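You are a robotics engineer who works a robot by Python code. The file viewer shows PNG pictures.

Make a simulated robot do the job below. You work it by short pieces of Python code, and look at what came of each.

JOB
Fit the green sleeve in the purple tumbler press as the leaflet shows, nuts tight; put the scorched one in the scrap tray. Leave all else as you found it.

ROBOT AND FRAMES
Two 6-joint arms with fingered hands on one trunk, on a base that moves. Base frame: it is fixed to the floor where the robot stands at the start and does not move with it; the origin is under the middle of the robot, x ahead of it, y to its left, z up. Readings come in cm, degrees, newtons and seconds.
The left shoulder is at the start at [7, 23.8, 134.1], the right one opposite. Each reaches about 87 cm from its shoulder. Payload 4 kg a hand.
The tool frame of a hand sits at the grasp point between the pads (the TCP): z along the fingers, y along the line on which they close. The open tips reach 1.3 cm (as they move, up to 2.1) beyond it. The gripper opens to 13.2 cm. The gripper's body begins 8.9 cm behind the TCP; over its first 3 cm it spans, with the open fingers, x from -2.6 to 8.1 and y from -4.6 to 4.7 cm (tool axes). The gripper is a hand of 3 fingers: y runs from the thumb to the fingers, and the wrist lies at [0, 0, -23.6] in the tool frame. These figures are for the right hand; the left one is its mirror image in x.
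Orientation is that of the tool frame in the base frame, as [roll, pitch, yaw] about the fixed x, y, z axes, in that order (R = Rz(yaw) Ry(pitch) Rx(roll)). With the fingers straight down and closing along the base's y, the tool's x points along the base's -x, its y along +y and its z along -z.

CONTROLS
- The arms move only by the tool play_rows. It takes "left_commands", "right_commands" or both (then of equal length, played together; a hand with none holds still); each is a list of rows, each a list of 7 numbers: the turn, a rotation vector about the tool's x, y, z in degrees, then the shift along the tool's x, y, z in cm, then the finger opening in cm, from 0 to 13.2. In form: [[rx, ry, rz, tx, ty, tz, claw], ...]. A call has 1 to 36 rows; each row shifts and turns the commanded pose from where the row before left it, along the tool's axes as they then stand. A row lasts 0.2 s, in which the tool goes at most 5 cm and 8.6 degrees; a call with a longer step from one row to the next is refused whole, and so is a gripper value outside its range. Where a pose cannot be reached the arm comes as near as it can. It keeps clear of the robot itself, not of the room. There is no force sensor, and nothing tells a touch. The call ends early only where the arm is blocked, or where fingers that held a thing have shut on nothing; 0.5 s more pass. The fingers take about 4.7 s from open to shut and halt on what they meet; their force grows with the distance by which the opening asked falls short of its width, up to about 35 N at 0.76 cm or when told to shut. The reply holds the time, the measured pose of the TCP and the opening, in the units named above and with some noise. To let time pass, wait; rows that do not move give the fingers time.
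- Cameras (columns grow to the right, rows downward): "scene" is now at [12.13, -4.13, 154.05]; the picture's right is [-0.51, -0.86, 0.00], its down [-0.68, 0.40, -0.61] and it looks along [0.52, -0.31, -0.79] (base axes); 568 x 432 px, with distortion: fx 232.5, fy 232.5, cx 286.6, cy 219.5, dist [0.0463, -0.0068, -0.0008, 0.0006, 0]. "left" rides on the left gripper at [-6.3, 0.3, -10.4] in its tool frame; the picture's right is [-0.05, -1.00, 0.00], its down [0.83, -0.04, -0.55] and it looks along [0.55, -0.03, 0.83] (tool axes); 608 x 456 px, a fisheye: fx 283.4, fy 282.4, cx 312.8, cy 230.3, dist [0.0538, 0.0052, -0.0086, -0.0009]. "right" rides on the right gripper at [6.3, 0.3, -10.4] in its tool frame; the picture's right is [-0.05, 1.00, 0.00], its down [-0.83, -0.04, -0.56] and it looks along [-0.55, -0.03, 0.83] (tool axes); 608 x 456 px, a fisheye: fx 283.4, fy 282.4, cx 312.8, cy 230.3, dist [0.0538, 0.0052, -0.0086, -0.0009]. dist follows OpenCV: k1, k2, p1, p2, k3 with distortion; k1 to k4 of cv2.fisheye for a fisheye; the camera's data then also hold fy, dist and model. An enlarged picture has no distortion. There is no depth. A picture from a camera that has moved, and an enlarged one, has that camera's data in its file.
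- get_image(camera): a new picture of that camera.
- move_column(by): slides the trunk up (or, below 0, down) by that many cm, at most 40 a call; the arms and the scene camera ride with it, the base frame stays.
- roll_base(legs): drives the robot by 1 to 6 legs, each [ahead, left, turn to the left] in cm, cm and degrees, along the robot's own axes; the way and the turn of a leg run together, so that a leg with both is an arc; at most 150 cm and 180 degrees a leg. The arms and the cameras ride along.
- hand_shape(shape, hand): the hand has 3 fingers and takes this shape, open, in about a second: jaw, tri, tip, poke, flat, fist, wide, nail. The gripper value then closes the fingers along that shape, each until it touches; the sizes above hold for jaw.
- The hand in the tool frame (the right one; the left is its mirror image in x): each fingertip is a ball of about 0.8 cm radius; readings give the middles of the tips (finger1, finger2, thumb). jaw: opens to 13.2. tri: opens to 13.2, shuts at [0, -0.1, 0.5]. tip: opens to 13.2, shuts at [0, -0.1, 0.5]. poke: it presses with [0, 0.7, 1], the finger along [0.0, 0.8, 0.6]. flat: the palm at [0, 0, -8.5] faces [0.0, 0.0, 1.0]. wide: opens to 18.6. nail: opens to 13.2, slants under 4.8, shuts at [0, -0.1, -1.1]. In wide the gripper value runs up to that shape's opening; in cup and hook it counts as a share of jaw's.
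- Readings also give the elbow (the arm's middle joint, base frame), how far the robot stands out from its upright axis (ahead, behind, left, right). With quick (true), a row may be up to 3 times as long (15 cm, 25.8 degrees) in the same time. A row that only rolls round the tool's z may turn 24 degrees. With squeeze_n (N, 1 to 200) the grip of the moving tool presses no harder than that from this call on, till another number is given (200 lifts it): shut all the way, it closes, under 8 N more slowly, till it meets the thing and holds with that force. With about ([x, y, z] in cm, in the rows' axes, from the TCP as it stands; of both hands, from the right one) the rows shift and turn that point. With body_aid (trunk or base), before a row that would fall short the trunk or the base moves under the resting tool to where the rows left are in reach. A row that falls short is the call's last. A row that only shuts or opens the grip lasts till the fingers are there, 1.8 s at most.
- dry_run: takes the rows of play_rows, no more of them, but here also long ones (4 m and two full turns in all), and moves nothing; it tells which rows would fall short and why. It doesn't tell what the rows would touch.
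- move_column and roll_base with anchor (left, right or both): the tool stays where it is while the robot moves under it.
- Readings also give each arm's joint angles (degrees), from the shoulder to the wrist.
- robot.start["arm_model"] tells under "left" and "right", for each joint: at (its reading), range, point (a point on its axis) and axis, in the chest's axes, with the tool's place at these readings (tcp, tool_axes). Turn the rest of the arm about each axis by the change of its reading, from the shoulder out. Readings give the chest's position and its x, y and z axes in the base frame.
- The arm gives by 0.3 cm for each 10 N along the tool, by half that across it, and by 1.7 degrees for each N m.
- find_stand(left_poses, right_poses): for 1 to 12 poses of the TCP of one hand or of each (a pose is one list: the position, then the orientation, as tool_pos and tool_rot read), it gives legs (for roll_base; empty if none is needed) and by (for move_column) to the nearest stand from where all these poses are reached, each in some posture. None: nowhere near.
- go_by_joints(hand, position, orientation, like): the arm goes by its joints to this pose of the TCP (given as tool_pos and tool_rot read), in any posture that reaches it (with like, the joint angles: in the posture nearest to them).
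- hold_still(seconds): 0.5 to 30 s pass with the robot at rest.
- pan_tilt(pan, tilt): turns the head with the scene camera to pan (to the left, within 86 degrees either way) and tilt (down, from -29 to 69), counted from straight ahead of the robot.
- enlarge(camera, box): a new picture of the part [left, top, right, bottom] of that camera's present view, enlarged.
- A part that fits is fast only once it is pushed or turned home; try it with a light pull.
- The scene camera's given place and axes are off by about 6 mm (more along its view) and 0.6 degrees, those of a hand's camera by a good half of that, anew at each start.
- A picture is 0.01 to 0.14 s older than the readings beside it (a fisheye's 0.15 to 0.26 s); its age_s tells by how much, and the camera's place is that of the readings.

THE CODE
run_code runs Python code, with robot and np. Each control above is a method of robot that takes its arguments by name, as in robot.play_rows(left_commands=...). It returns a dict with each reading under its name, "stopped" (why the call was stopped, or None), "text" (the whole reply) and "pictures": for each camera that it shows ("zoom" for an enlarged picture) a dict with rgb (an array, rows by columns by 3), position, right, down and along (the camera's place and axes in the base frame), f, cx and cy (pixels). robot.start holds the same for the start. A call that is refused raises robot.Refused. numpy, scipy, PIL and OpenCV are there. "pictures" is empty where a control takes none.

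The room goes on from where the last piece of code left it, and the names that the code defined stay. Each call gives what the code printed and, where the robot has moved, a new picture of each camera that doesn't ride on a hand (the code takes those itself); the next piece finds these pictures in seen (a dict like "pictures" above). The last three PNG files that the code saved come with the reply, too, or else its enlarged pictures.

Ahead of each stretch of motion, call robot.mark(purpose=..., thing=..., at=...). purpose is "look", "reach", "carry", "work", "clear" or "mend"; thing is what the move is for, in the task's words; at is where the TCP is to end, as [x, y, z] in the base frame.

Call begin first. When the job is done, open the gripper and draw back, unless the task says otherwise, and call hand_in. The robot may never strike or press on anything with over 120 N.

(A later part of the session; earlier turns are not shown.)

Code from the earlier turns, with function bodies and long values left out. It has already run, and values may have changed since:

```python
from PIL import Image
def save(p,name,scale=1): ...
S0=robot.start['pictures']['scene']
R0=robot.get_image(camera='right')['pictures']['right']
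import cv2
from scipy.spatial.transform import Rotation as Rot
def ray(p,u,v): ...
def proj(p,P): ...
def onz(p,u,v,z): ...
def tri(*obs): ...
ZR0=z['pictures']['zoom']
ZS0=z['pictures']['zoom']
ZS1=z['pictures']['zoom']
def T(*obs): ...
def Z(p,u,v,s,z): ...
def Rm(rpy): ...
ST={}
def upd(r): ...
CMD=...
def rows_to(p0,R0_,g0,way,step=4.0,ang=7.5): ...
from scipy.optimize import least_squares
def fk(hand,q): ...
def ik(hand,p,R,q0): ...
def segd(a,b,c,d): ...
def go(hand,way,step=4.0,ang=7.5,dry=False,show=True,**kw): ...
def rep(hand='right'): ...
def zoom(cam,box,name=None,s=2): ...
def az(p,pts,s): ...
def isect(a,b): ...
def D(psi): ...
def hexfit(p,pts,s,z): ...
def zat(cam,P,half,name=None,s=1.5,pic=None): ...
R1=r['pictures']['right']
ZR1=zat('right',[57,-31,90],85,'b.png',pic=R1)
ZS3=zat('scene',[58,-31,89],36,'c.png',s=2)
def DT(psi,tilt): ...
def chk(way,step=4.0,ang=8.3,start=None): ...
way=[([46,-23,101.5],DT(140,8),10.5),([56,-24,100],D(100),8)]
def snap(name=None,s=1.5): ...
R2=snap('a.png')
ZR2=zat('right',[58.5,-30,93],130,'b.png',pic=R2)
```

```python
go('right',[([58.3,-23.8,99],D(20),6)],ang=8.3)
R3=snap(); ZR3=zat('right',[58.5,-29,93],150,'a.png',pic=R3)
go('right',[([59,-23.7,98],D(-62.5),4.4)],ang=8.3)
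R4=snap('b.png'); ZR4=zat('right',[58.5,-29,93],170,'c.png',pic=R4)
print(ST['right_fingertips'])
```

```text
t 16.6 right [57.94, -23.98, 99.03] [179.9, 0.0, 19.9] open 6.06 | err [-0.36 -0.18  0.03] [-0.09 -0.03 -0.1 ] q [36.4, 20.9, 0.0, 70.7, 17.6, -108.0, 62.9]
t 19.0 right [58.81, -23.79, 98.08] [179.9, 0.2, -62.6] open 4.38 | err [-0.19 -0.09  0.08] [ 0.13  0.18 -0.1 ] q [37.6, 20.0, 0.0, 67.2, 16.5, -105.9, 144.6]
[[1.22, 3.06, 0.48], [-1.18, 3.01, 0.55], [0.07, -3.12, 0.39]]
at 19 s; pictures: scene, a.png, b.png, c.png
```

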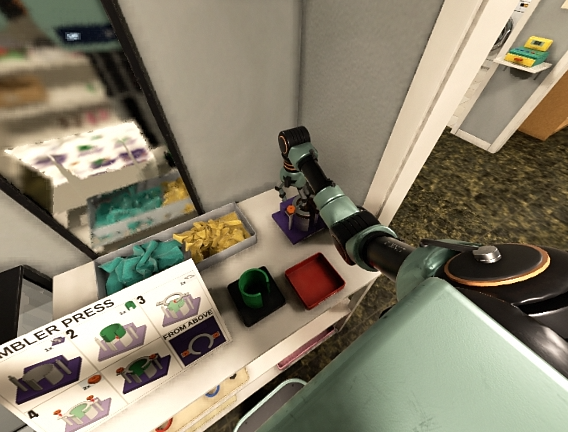

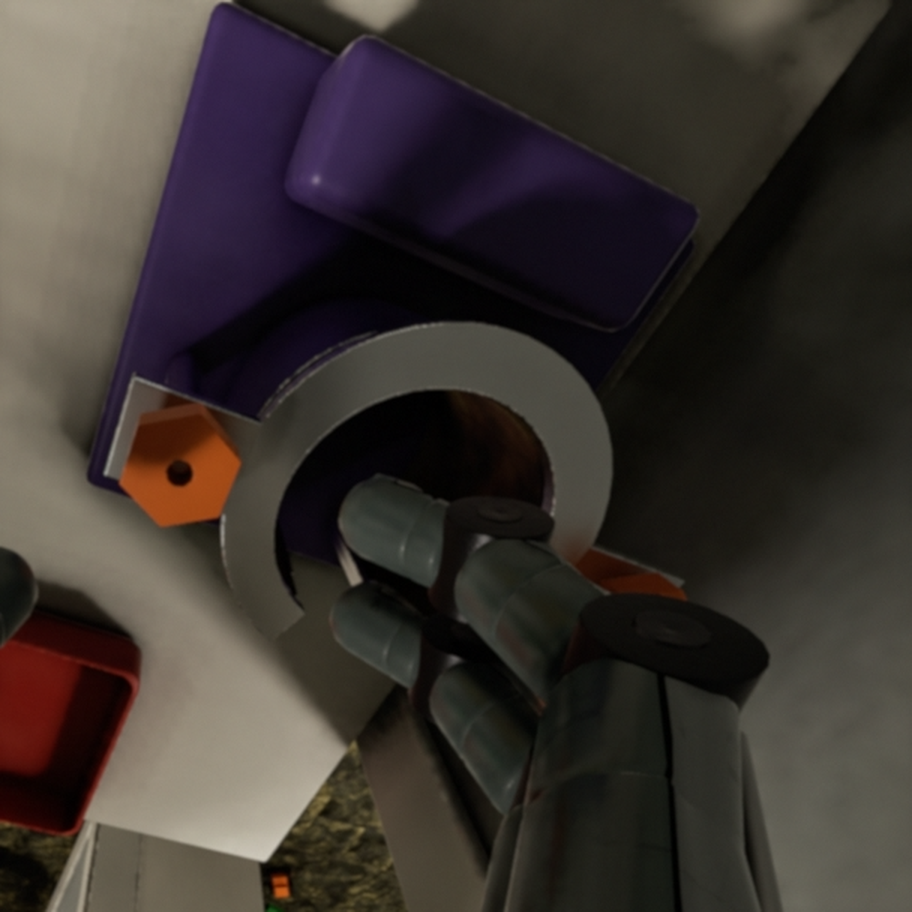

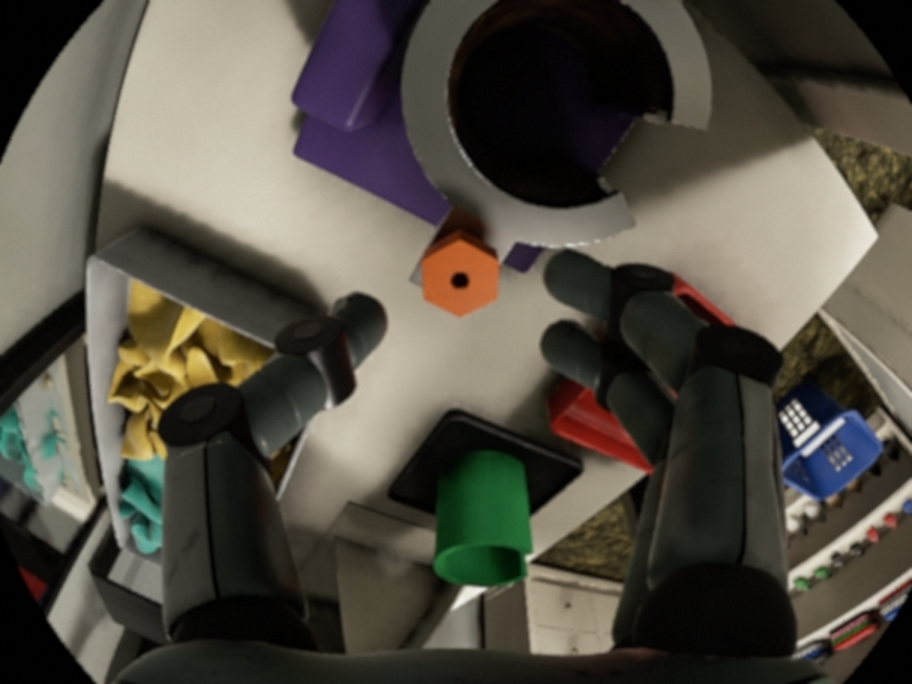

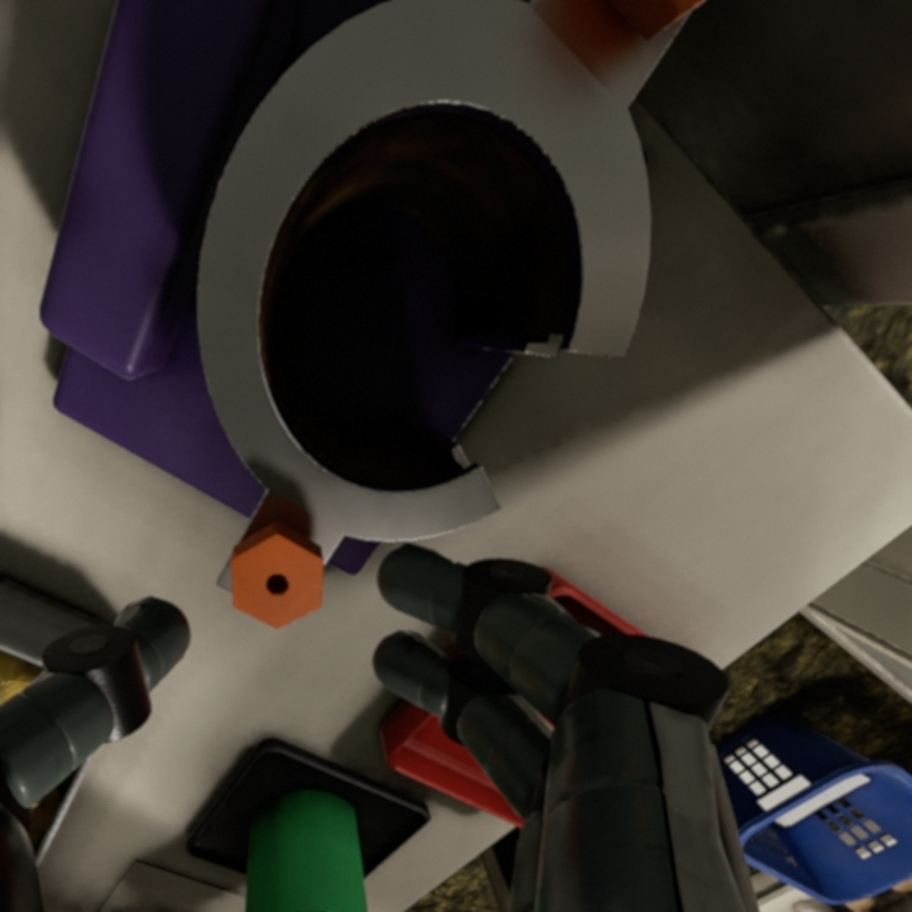

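```python
OBS={
'nutL':[(ZR0,716,655),(ZR1,749,559),(ZR2,504,231),(ZR3,179,473),(ZR4,277,584),(ZS0,348,340),(ZS1,473,252),(ZS3,373,385)],
'nutR':[(ZR0,172,657),(ZR1,228,561),(ZR2,370,706),(ZS0,817,154),(ZS1,943,472),(ZS3,748,208)],
'tLi':[(ZR0,511,511),(ZR1,544,420),(ZR2,285,394),(ZR3,303,615),(ZR4,483,468),(ZS0,601,403),(ZS1,593,438),(ZS3,590,430)],
'tLo':[(ZR0,541,477),(ZR1,560,387),(ZR2,231,363),(ZR3,277,638),(ZR4,499,508),(ZS3,598,468),(ZS0,603,446)],
'tRi':[(ZR0,383,511),(ZR1,420,420),(ZR2,271,501),(ZR4,568,352),(ZS0,709,357),(ZS1,705,494),(ZS3,675,389)],
'tRo':[(ZR0,363,478),(ZR1,390,387),(ZR2,214,512),(ZR4,627,355),(ZS3,716,405),(ZS0,753,382)],
'eLf':[(ZR0,768,561),(ZR1,814,473),(ZR2,446,103),(ZR3,104,476),(ZS3,350,477),(ZS0,314,444)],
'eLr':[(ZR1,816,530),(ZR2,583,127),(ZR3,132,379),(ZR4,218,584),(ZS3,300,419)],
'eRf':[(ZS0,892,208),(ZR0,108,563),(ZR1,180,475),(ZS3,811,256)],
'tabF':[(R0,391,59),(R1,215,97),(R2,142,330),(ZR3,264,862),(R4,877,237),(S0,723,570)],
'tabB':[(ZR0,92,638),(ZR1,400,601),(ZS3,412,47),(ZS1,830,150)],
}
def ishand(p): return p['position'][2]<140
def corr(p,c,e=None):
    A=np.c_[p['right'],p['down'],p['along']]
    c=np.array(c)+(0 if e is None else e)
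    A2=A@Rot.from_rotvec(np.radians(c[3:6])).as_matrix()
    q=dict(p);q['position']=p['position']+A@c[:3];q['right'],q['down'],q['along']=A2.T;return q
def bundle(OBS,extra=None):
    pics=[];
    for k,v in OBS.items():
        for o in v:
            if not any(o[0] is p for p in pics): pics.append(o[0])
    sc=lambda p:1.5 if ishand(p) else 2
    names=list(OBS);X0=[T(*[(p,u,v,sc(p)) for p,u,v in OBS[k]])[0] for k in names]
    n=len(pics)
    def f(x):
        ch,cs=x[:6],x[6:12];E=x[12:12+6*n].reshape(n,6);X=x[12+6*n:].reshape(-1,3)
        P=[corr(p,ch if ishand(p) else cs,E[i]) for i,p in enumerate(pics)]
        res=[ch/.35,cs/.6,(E/np.array([.04]*3+[.08]*3)).ravel()]
        for j,k in enumerate(names):
            for p,u,v in OBS[k]:
                i=[a is p for a in pics].index(True);s=sc(p)
                res.append((proj(P[i],X[j])[0]-[(u+.5)/s-.5,(v+.5)/s-.5])/(0.8 if not k.startswith('tab') else 1.5))
        if extra: res.append(extra(ch))
        return np.concatenate(res)
    s=least_squares(f,np.r_[np.zeros(12+6*n),np.ravel(X0)],loss='soft_l1')
    cov=np.linalg.inv(s.jac.T@s.jac);sd=np.sqrt(np.diag(cov))
    print('hand',s.x[:6],sd[:6]);print('scene',s.x[6:12],sd[6:12]);print('cost',s.cost,len(s.fun)-len(s.x),np.abs(s.fun).max())
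    X=s.x[12+6*n:].reshape(-1,3)
    for j,k in enumerate(names): print(k,X[j],sd[12+6*n+3*j:][:3])
    return s.x[:6],s.x[6:12],dict(zip(names,X))
CH,CS,PT=bundle(OBS)
```

```text
hand [ 0.14  0.09 -0.12  0.08  0.13 -0.45] [0.07 0.2  0.29 0.16 0.15 0.16]
scene [-0.51 -0.25  0.59 -0.36  0.35 -0.28] [0.28 0.34 0.34 0.23 0.2  0.15]
cost 66.96552778032861 101 7.038591458992296
nutL [ 58.87 -23.48  94.8 ] [0.05 0.05 0.36]
nutR [ 58.2  -37.93  94.91] [0.06 0.06 0.36]
tLi [ 54.85 -28.88  93.08] [0.04 0.04 0.36]
tLo [ 53.57 -28.22  93.  ] [0.05 0.04 0.36]
tRi [ 54.68 -32.23  93.12] [0.06 0.05 0.36]
tRo [ 53.27 -32.77  93.15] [0.05 0.05 0.36]
eLf [ 57.5  -21.64  93.03] [0.05 0.05 0.36]
eLr [ 60.34 -21.76  92.96] [0.05 0.05 0.37]
eRf [ 56.72 -39.63  93.12] [0.09 0.07 0.37]
tabF [ 24.73 -40.42  80.15] [0.16 0.17 0.46]
tabB [ 84.43 -44.22  79.94] [0.35 0.19 0.47]
at 19 s; pictures: none, as the robot has not moved
```

```python
from PIL import ImageDraw
def tool2w(p,P): return p['tp']+Rm(p['tr']).apply(P)
def sphere_outline(p,C,r):
    d=C-p['position'];L=np.linalg.norm(d);d=d/L;a=np.cross(d,[0,0,1.]);a/=np.linalg.norm(a);b=np.cross(d,a)
    t=np.linspace(0,2*np.pi,40)[:,None];rr=r*np.sqrt(1-r*r/L/L)
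    return C-d*r*r/L+rr*(np.cos(t)*a+np.sin(t)*b)
def overlay(p,curves,name,s=1.5,gain=1.0,pts=False):
    a=np.clip(255*(np.asarray(p['rgb'])/255.)**(1/gain),0,255).astype('uint8')
    im=Image.fromarray(a);im=im.resize((int(im.width*s),int(im.height*s)),Image.LANCZOS);d=ImageDraw.Draw(im)
    for c in curves:
        uv=(proj(p,c)+.5)*s-.5
        for u,v in uv: d.ellipse([u-1,v-1,u+1,v+1],fill=(0,255,255))
    im.save(name)
ZF4=zat('right',tool2w(R4,[0,0,0.5]),105,pic=R4)
tips4=np.array(ST['right_fingertips'])
pc=corr(ZF4,CH)
overlay(pc,[sphere_outline(pc,tool2w(ZF4,t),.8) for t in tips4],'a.png',gain=1.5)
R1['tp']=np.array([33.71,-19.69,104.68]);R1['tr']=np.array([-180,-.1,179.9])
pc=corr(R1,CH)
overlay(pc,[sphere_outline(pc,tool2w(R1,t),.8) for t in [[1.22,7.4,.55],[-1.25,7.37,.53],[.05,-7.49,.39]]],'b.png',s=2.5,gain=1.5)
for p in (ZF4,ZR4,R4,ZR3,ZR2): print(Rm(p['tr']).inv().apply(p['position']-p['tp']),Rm(p['tr']).inv().apply(p['along'])*100,Rm(p['tr']).inv().apply(p['right'])*100,p['position'])
```

```text
[  6.26   0.25 -10.33] [-55.28  -2.78  83.28] [-5.06 99.88 -0.01] [ 61.5  -29.49 108.39]
[  6.26   0.25 -10.33] [-55.28  -2.78  83.28] [-5.06 99.88 -0.01] [ 61.5  -29.49 108.39]
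[  6.26   0.25 -10.33] [-55.28  -2.78  83.28] [-5.06 99.88 -0.01] [ 61.5  -29.49 108.39]
[  6.57   0.42 -10.4 ] [-55.55  -2.78  83.11] [-5.   99.87 -0.01] [ 64.25 -22.12 109.43]
[  6.29   0.37 -10.45] [-55.36  -2.8   83.23] [-5.11 99.86 -0.04] [ 55.13 -17.87 110.56]
at 19 s; pictures: a.png, b.png
```

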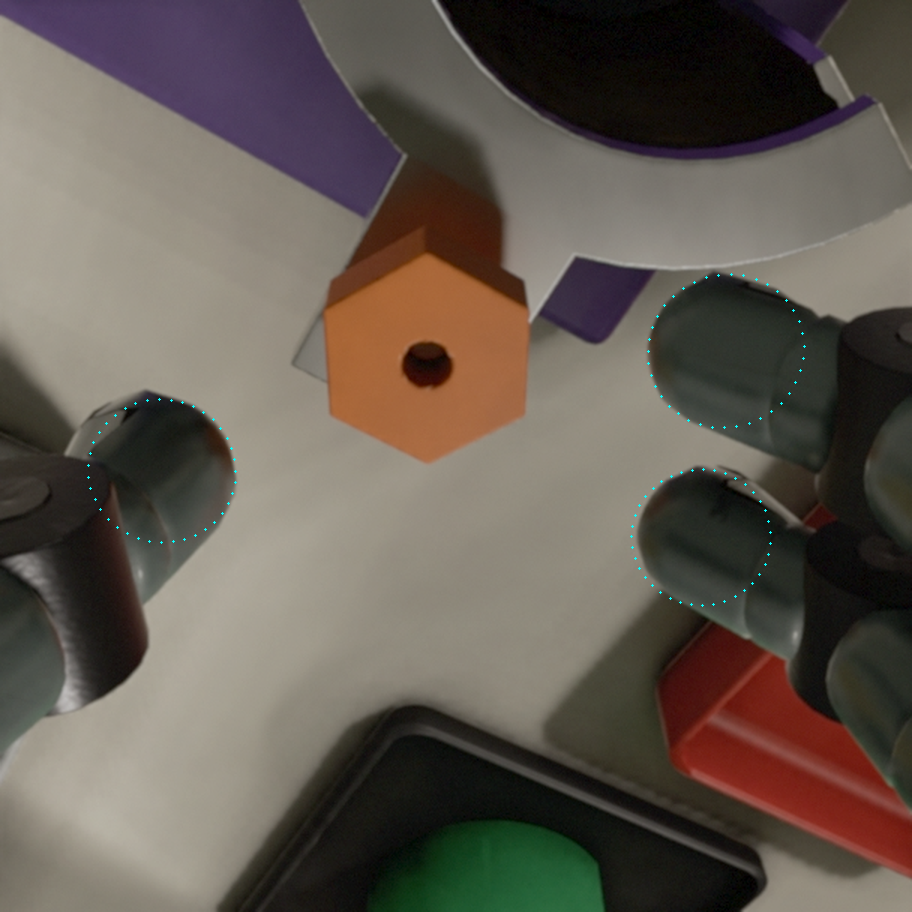

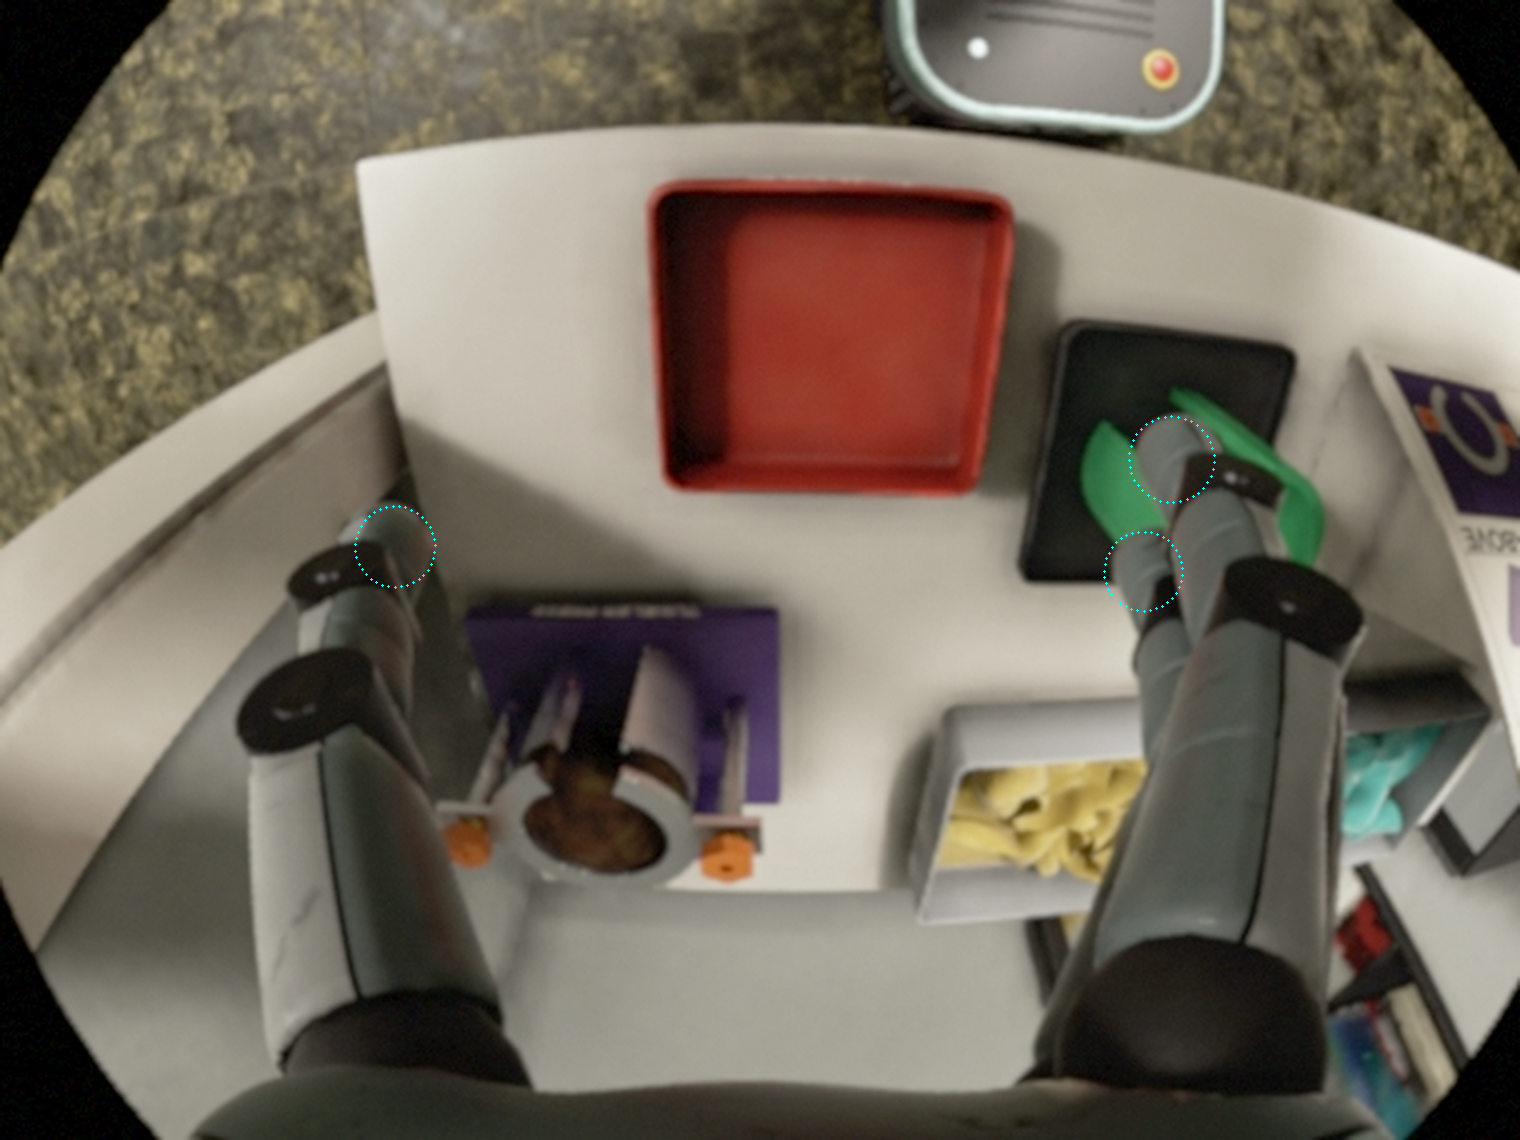

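```python
CMD['right'][0]=CMD['right'][0]+np.array([-0.19,-0.11,0.06])
NL=np.array([58.87,-23.48]);NR=np.array([58.2,-37.93])
CAMT=np.array([6.3,0.3,-10.4])
_A=np.mean([Rm(p['tr']).inv().as_matrix()@np.c_[p['right'],p['down'],p['along']] for p in (ZR2,ZR3,ZR4,R1)],0);CAMR=Rot.from_matrix(_A)
def toolof(p):
    R=Rot.from_matrix(np.c_[p['right'],p['down'],p['along']])*CAMR.inv();return p['position']-R.apply(CAMT),R
def ztip(name=None,half=105,gain=1.4):
    z=robot.enlarge(camera='right',box=[309-half,212-half,309+half,212+half])['pictures']['zoom']
    tp,R=toolof(z);z['tp']=tp;z['tr']=R.as_euler('xyz',degrees=True)
    if name: overlay(z,[],name,gain=gain)
    return z
go('right',[([*NL,96.2],None,4.2),([*NL,94.72],None,4.0)])
Za=ztip('a.png');print(Za['tp'],Za['tr'])
go('right',[([*NL,94.72],None,1.5)],squeeze_n=25)
Zb=ztip('b.png');print(Zb['tp'],Zb['tr'],ST['right_fingertips'])
zat('scene',[*NL,95],25,'c.png',s=1.5);
```

```text
t 19.9 right [58.79, -23.69, 94.74] [179.8, 0.2, -62.2] open 3.82 | err [-0.08 -0.21  0.02] [0.08 0.27 0.3 ] q [36.6, 19.0, 0.0, 63.0, 15.6, -100.9, 143.7]
[ 58.85 -23.61  94.81] [179.87   0.3  -62.29]
t 20.9 right [58.83, -23.57, 94.78] [179.8, 0.2, -62.2] open 2.27 | err [-0.04 -0.09  0.06] [0.08 0.27 0.3 ] q [36.5, 18.9, 0.0, 63.2, 15.5, -100.9, 143.7]
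[ 58.71 -23.55  94.75] [179.83   0.22 -62.36] [[1.21, 1.71, 0.43], [-1.16, 1.82, 0.45], [-0.05, -1.92, 0.31]]
at 21 s; pictures: scene, a.png, b.png, c.png
```

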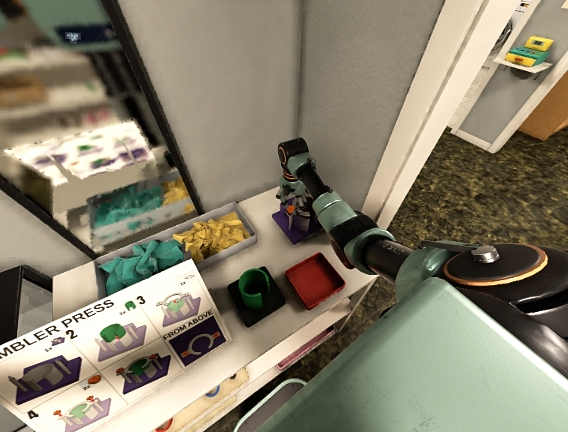

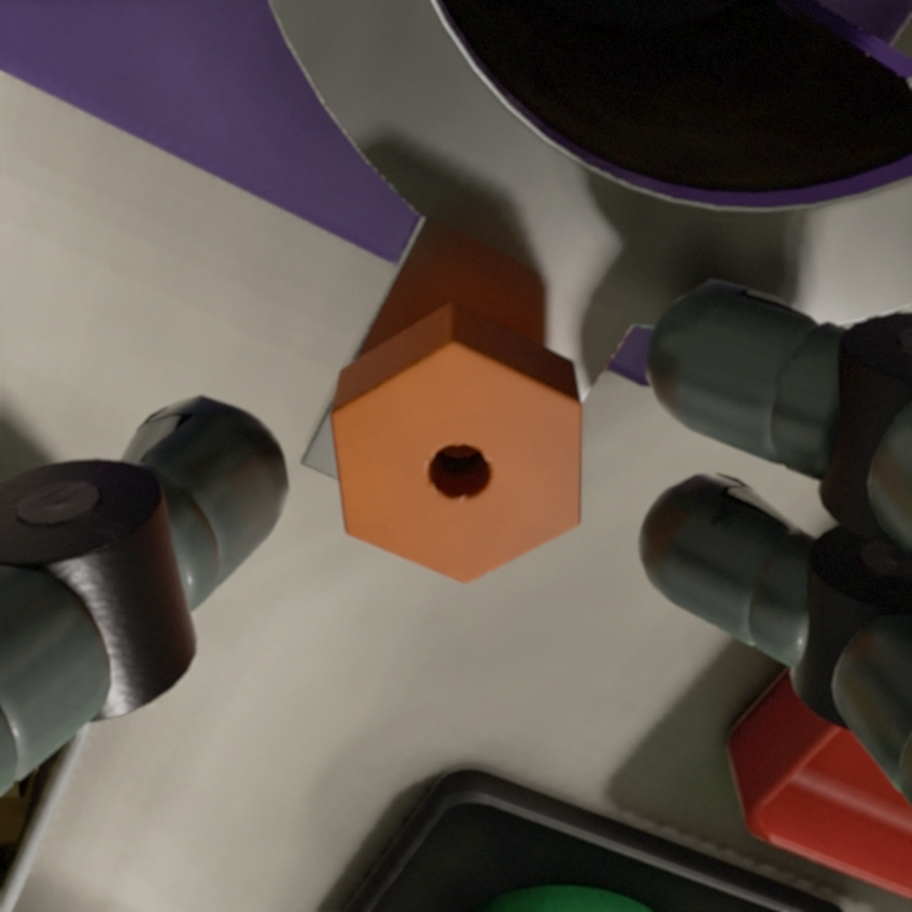

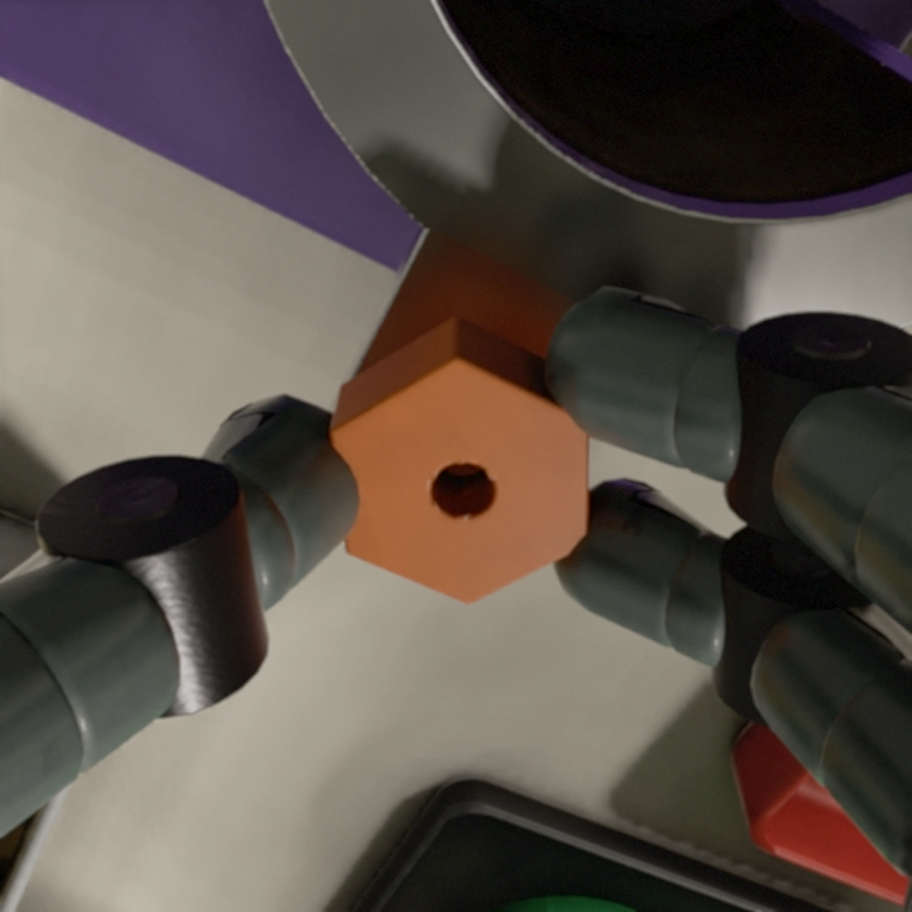

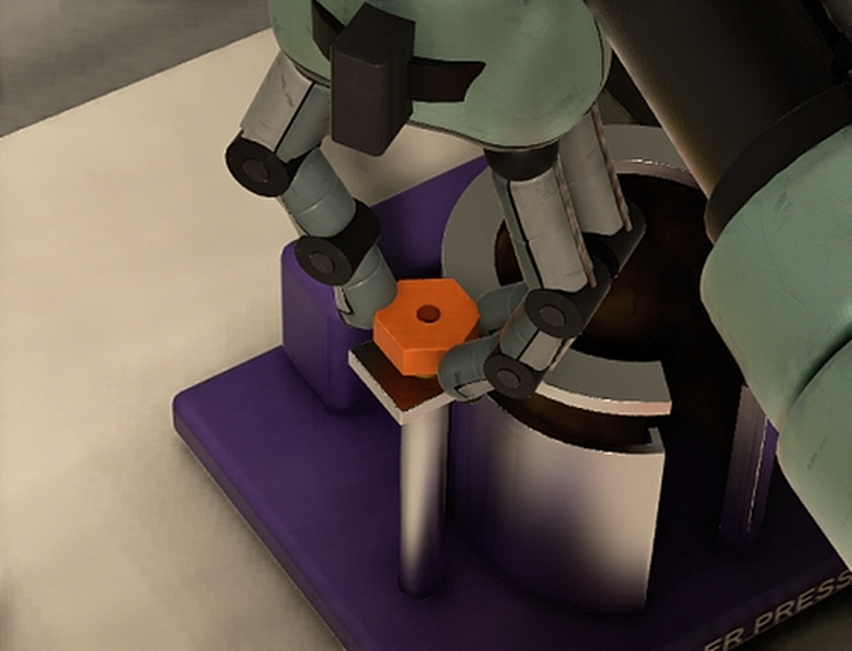

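```python
def sz(name=None,box=(275,180,335,240)):
    z=robot.enlarge(camera='scene',box=list(box))['pictures']['zoom']
    if name: save(z,name,2)
    return z
Sa=sz()
def turn(psi0,psi1,dz=0,per=20,**kw):
    p=CMD['right'][0];n=int(np.ceil(abs(psi1-psi0)/per-1e-6))
    rows=[[0,0,-(psi1-psi0)/n,0,0,-dz/n,CMD['right'][2]]]*n
    r=upd(robot.play_rows(right_commands=rows,**kw))
    if r['stopped']: print('STOPPED',r['text'])
    CMD['right']=[p+[0,0,dz],D(psi1),CMD['right'][2]];rep()
robot.mark(purpose='work',thing='left nut',at=[*NL,94.8])
turn(-62.5,-2.5,0,12)
Sb=sz('b.png');Zc=ztip('a.png');print(ST['right_fingertips'])
```

```text
t 22.3 right [58.82, -23.52, 94.79] [179.9, 0.4, -2.4] open 2.23 | err [-0.05 -0.04  0.07] [-0.08  0.4   0.1 ] q [36.7, 18.6, 0.0, 63.0, 14.9, -100.9, 83.9]
[[1.2, 1.75, 0.45], [-1.16, 1.82, 0.45], [-0.05, -1.92, 0.31]]
at 22 s; pictures: scene, b.png, a.png
```

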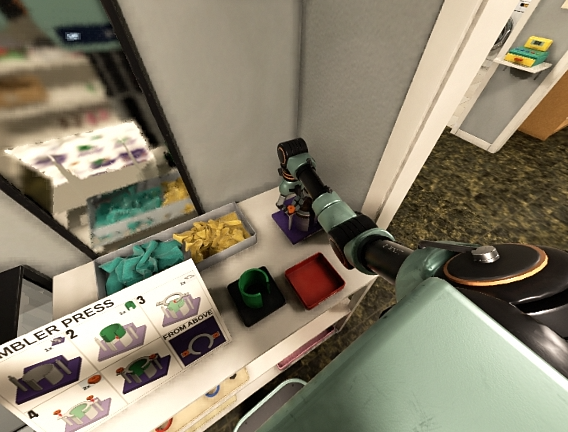

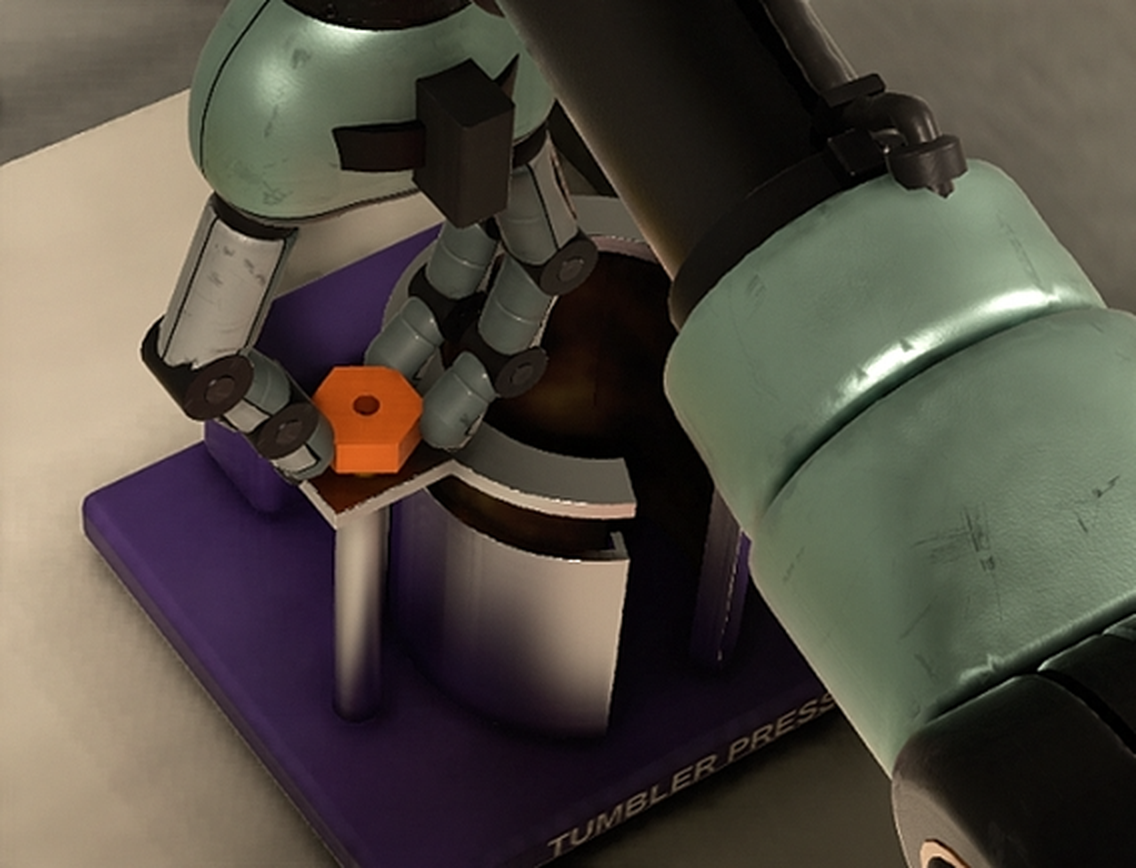

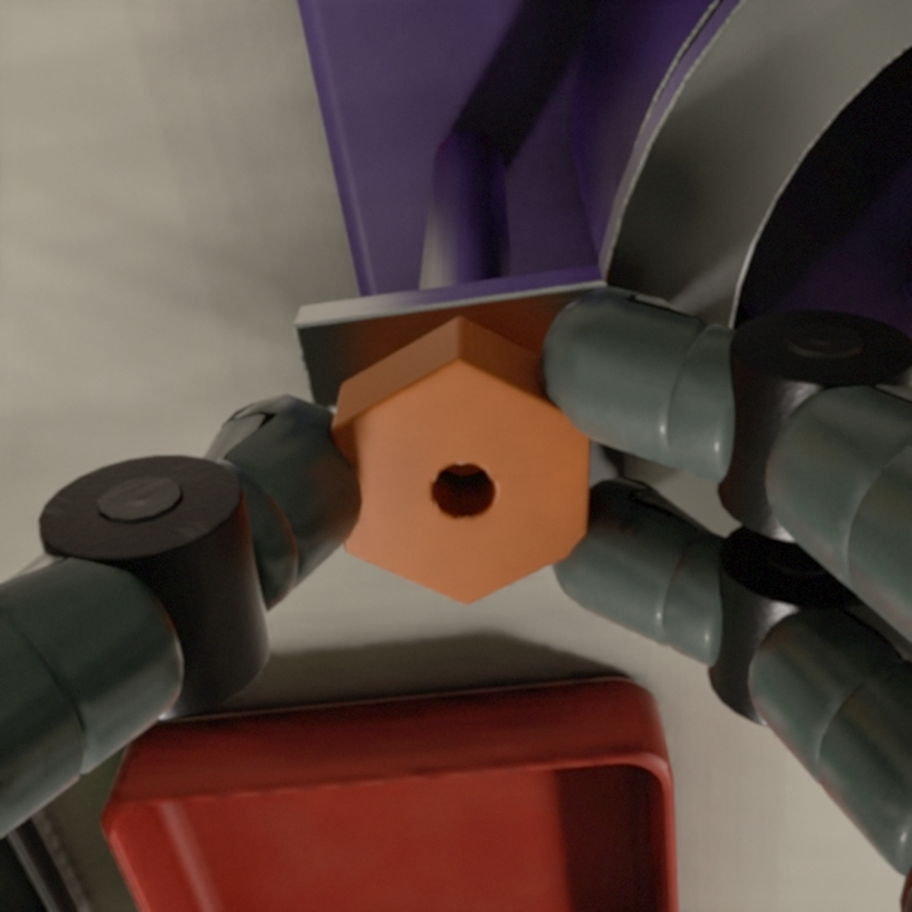

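```python
turn(-2.5,242.5,0.15,22)
Sc=sz('b.png');Zd=ztip('a.png');print(ST['right_fingertips'])
def hole(p,guess,r=14):
    a=np.asarray(p['rgb']).astype(float);u,v=[int(round(x)) for x in guess]
    w=a[v-r:v+r+1,u-r:u+r+1,0];th=(np.percentile(w,75)*.7+w.min()*.3)
    n,l=cv2.connectedComponents((w<th).astype('uint8'));k=l[r,r]
    if k==0: return None
    ys,xs=np.nonzero(l==k);return np.array([xs.mean()+u-r,ys.mean()+v-r])
def onaxis(p,uv,xy):
    o,d=ray(corr(p,CS),*uv);t=((np.array(xy)-o[:2])@d[:2])/(d[:2]@d[:2]);return o+t*d
for s_ in (Sa,Sb,Sc):
    h=hole(s_,(183,201),10);print(h, None if h is None else onaxis(s_,h,NL))
```

```text
t 25.3 right [58.89, -23.57, 94.92] [179.7, -0.1, -117.1] open 2.22 | err [ 0.02 -0.09  0.05] [0.05 0.31 0.4 ] q [36.5, 18.9, 0.0, 63.5, 15.5, -101.1, -161.3]
[[1.2, 1.75, 0.45], [-1.16, 1.7, 0.45], [-0.05, -1.92, 0.31]]
[183.94 202.59] [ 58.88 -23.46  94.88]
[182.61 202.38] [ 58.9  -23.45  94.88]
None None
at 25 s; pictures: scene, b.png, a.png
```

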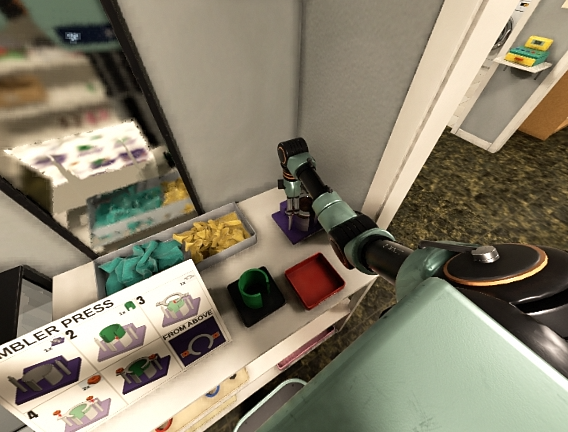

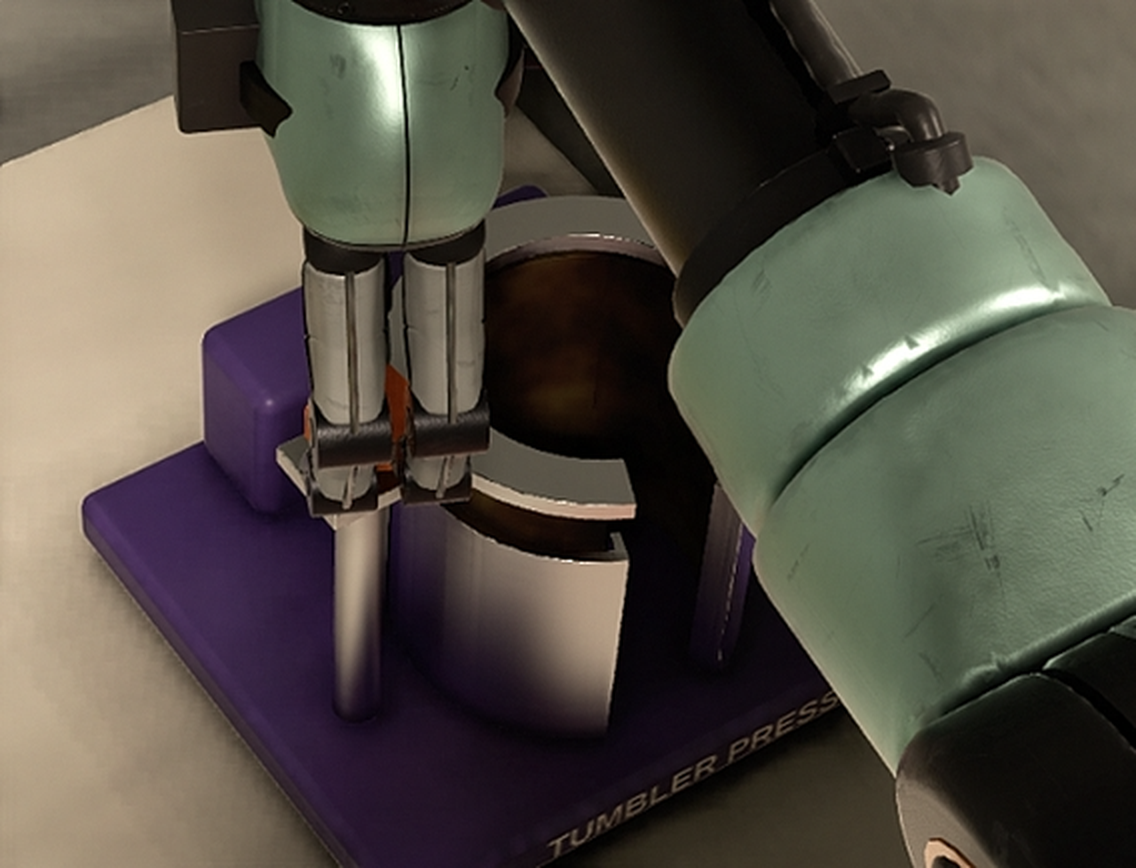

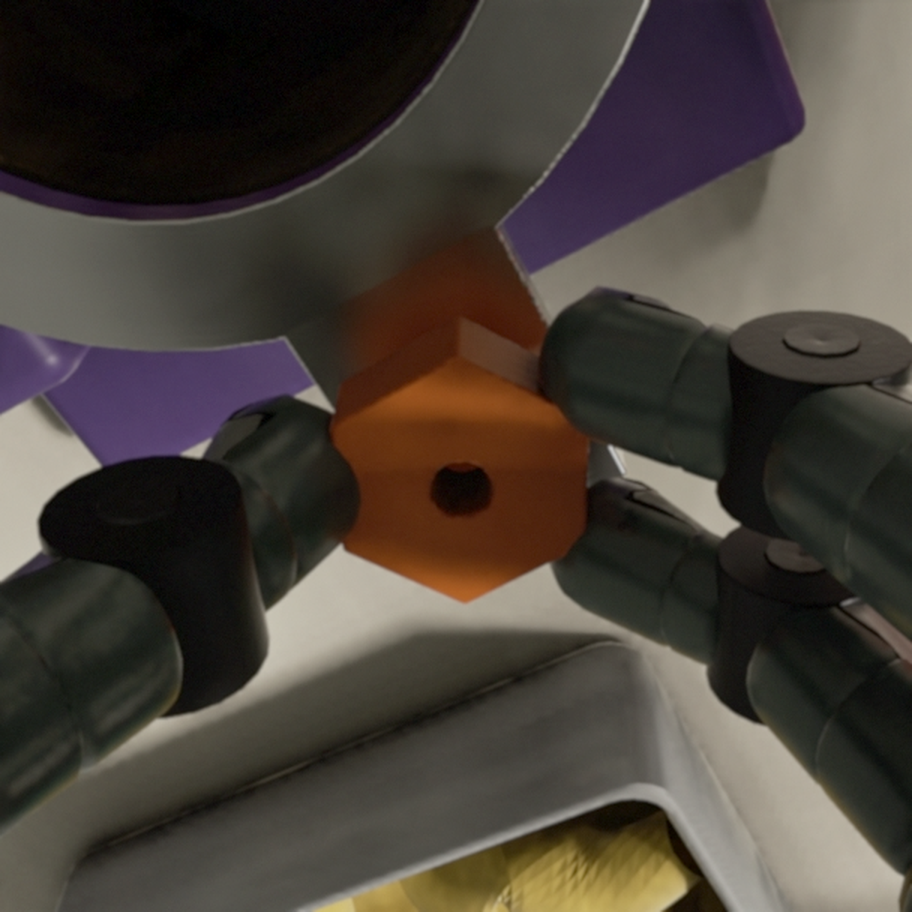

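```python
def lift(dz,**kw): return go('right',[(CMD['right'][0]+[0,0,dz],None)],**kw)
def side(ps,name,gain=1.4):
    a=np.concatenate([np.asarray(p['rgb']) for p in ps],1);Image.fromarray(np.clip(255*(a/255.)**(1/gain),0,255).astype('uint8')).save(name)
Zd=ztip()
lift(0.25)
ztip();Ze=ztip('a.png');print(Zd['tp'],Ze['tp'])
```

```text
t 25.6 right [58.89, -23.56, 94.94] [179.7, -0.2, -117.1] open 2.18 | err [ 0.02 -0.08 -0.18] [-0.04  0.36  0.4 ] q [36.5, 18.9, 0.0, 63.6, 15.5, -101.3, -161.3]
[ 58.84 -23.57  94.81] [ 58.84 -23.57  94.83]
at 26 s; pictures: scene, a.png
```

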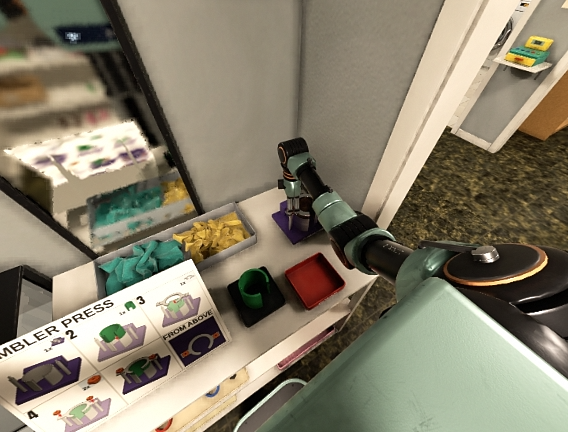

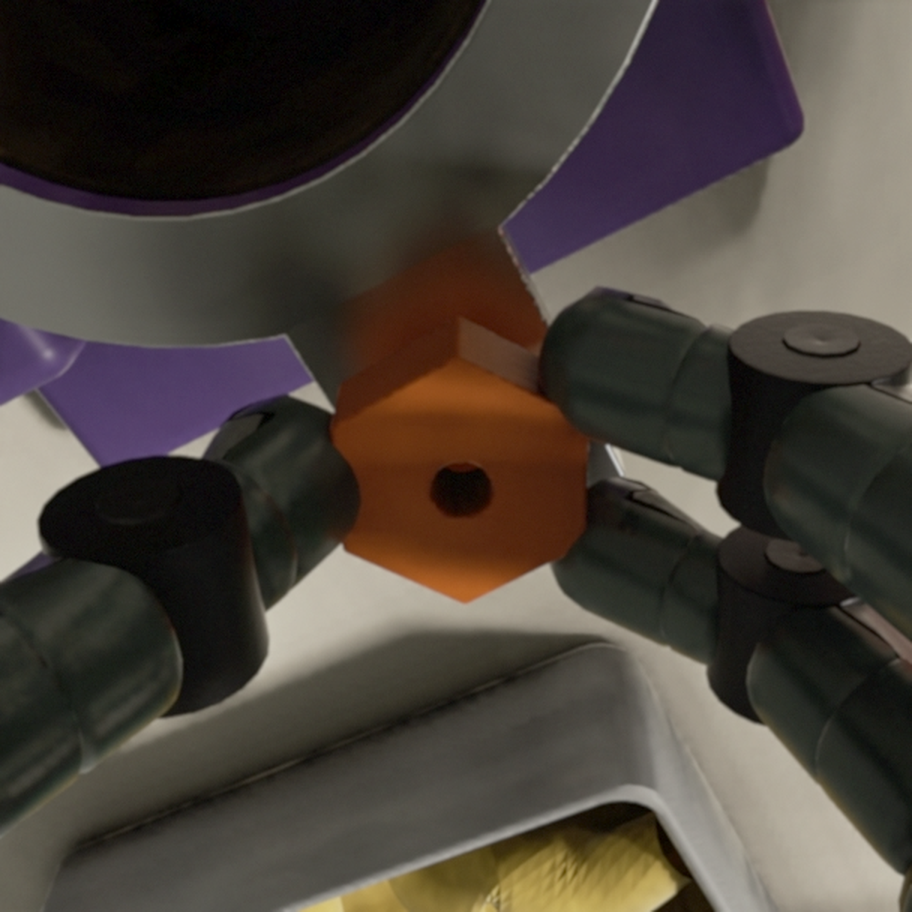

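```python
def stroke(psi_now,psi_grip,psi_end,zgrip,rise,last=0,gopen=3.8,gshut=1.5,sq=25,per=23.5):
    p=CMD['right'][0].copy()
    rows=[[0,0,0,0,0,0,gopen]]
    n=int(np.ceil(abs(psi_grip-psi_now)/23.5));rows+=[[0,0,-(psi_grip-psi_now)/n,0,0,-(zgrip-p[2])/n,gopen]]*n
    rows+=[[0,0,0,0,0,0,gopen],[0,0,0,0,0,0,gshut]]
    n=int(np.ceil(abs(psi_end-psi_grip)/per));rr=[[0,0,-(psi_end-psi_grip)/n,0,0,-rise/n,gshut] for _ in range(n)]
    for r_ in rr[-3:]: r_[5]-=last/3
    rows+=rr
    r=upd(robot.play_rows(right_commands=[[float(x) for x in r_] for r_ in rows],squeeze_n=sq))
    if r['stopped']: print('STOPPED',r['text'])
    p[2]=zgrip+rise+last;CMD['right']=[p,D(psi_end),gshut];rep()
stroke(242.5,-57.5,242.5,94.85,0.15,0.2)
Zf=ztip('a.png');print(Zf['tp'],ST['right_fingertips'])
```

```text
t 34.0 right [58.82, -23.44, 94.93] [179.8, -0.1, -117.6] open 2.3 | err [-0.05  0.04 -0.27] [ 0.    0.22 -0.1 ] q [36.5, 18.8, 0.0, 63.8, 15.3, -101.4, -160.7]
[ 58.98 -23.58  94.94] [[1.15, 1.74, 0.5], [-1.16, 1.7, 0.45], [-0.05, -1.92, 0.31]]
at 34 s; pictures: scene, a.png
```

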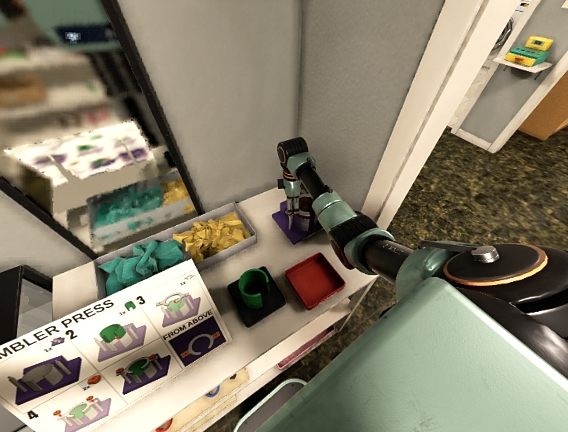

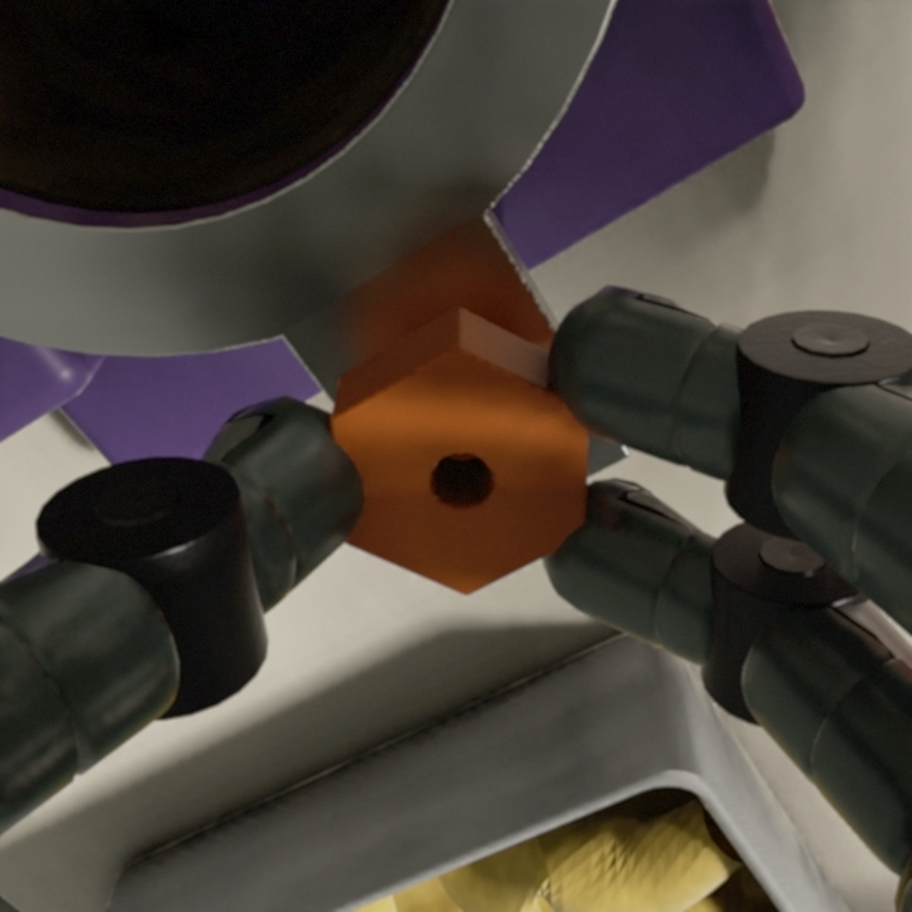

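```python
stroke(242.5,-57.5,242.5,94.87,0.09,0.2)
import time
time.sleep(.4)
Zg=ztip('a.png');print(Zg['tp'],ST['right_fingertips'])
Sd=sz('b.png')
```

```text
t 42.1 right [58.93, -23.56, 94.97] [179.8, 0.0, -117.2] open 2.26 | err [ 0.06 -0.08 -0.19] [0.09 0.18 0.3 ] q [36.5, 18.9, 0.0, 63.9, 15.4, -101.4, -161.1]
[ 59.01 -23.55  94.95] [[1.15, 1.93, 0.53], [-1.24, 1.61, 0.4], [-0.01, -1.8, 0.32]]
at 42 s; pictures: scene, a.png, b.png
```

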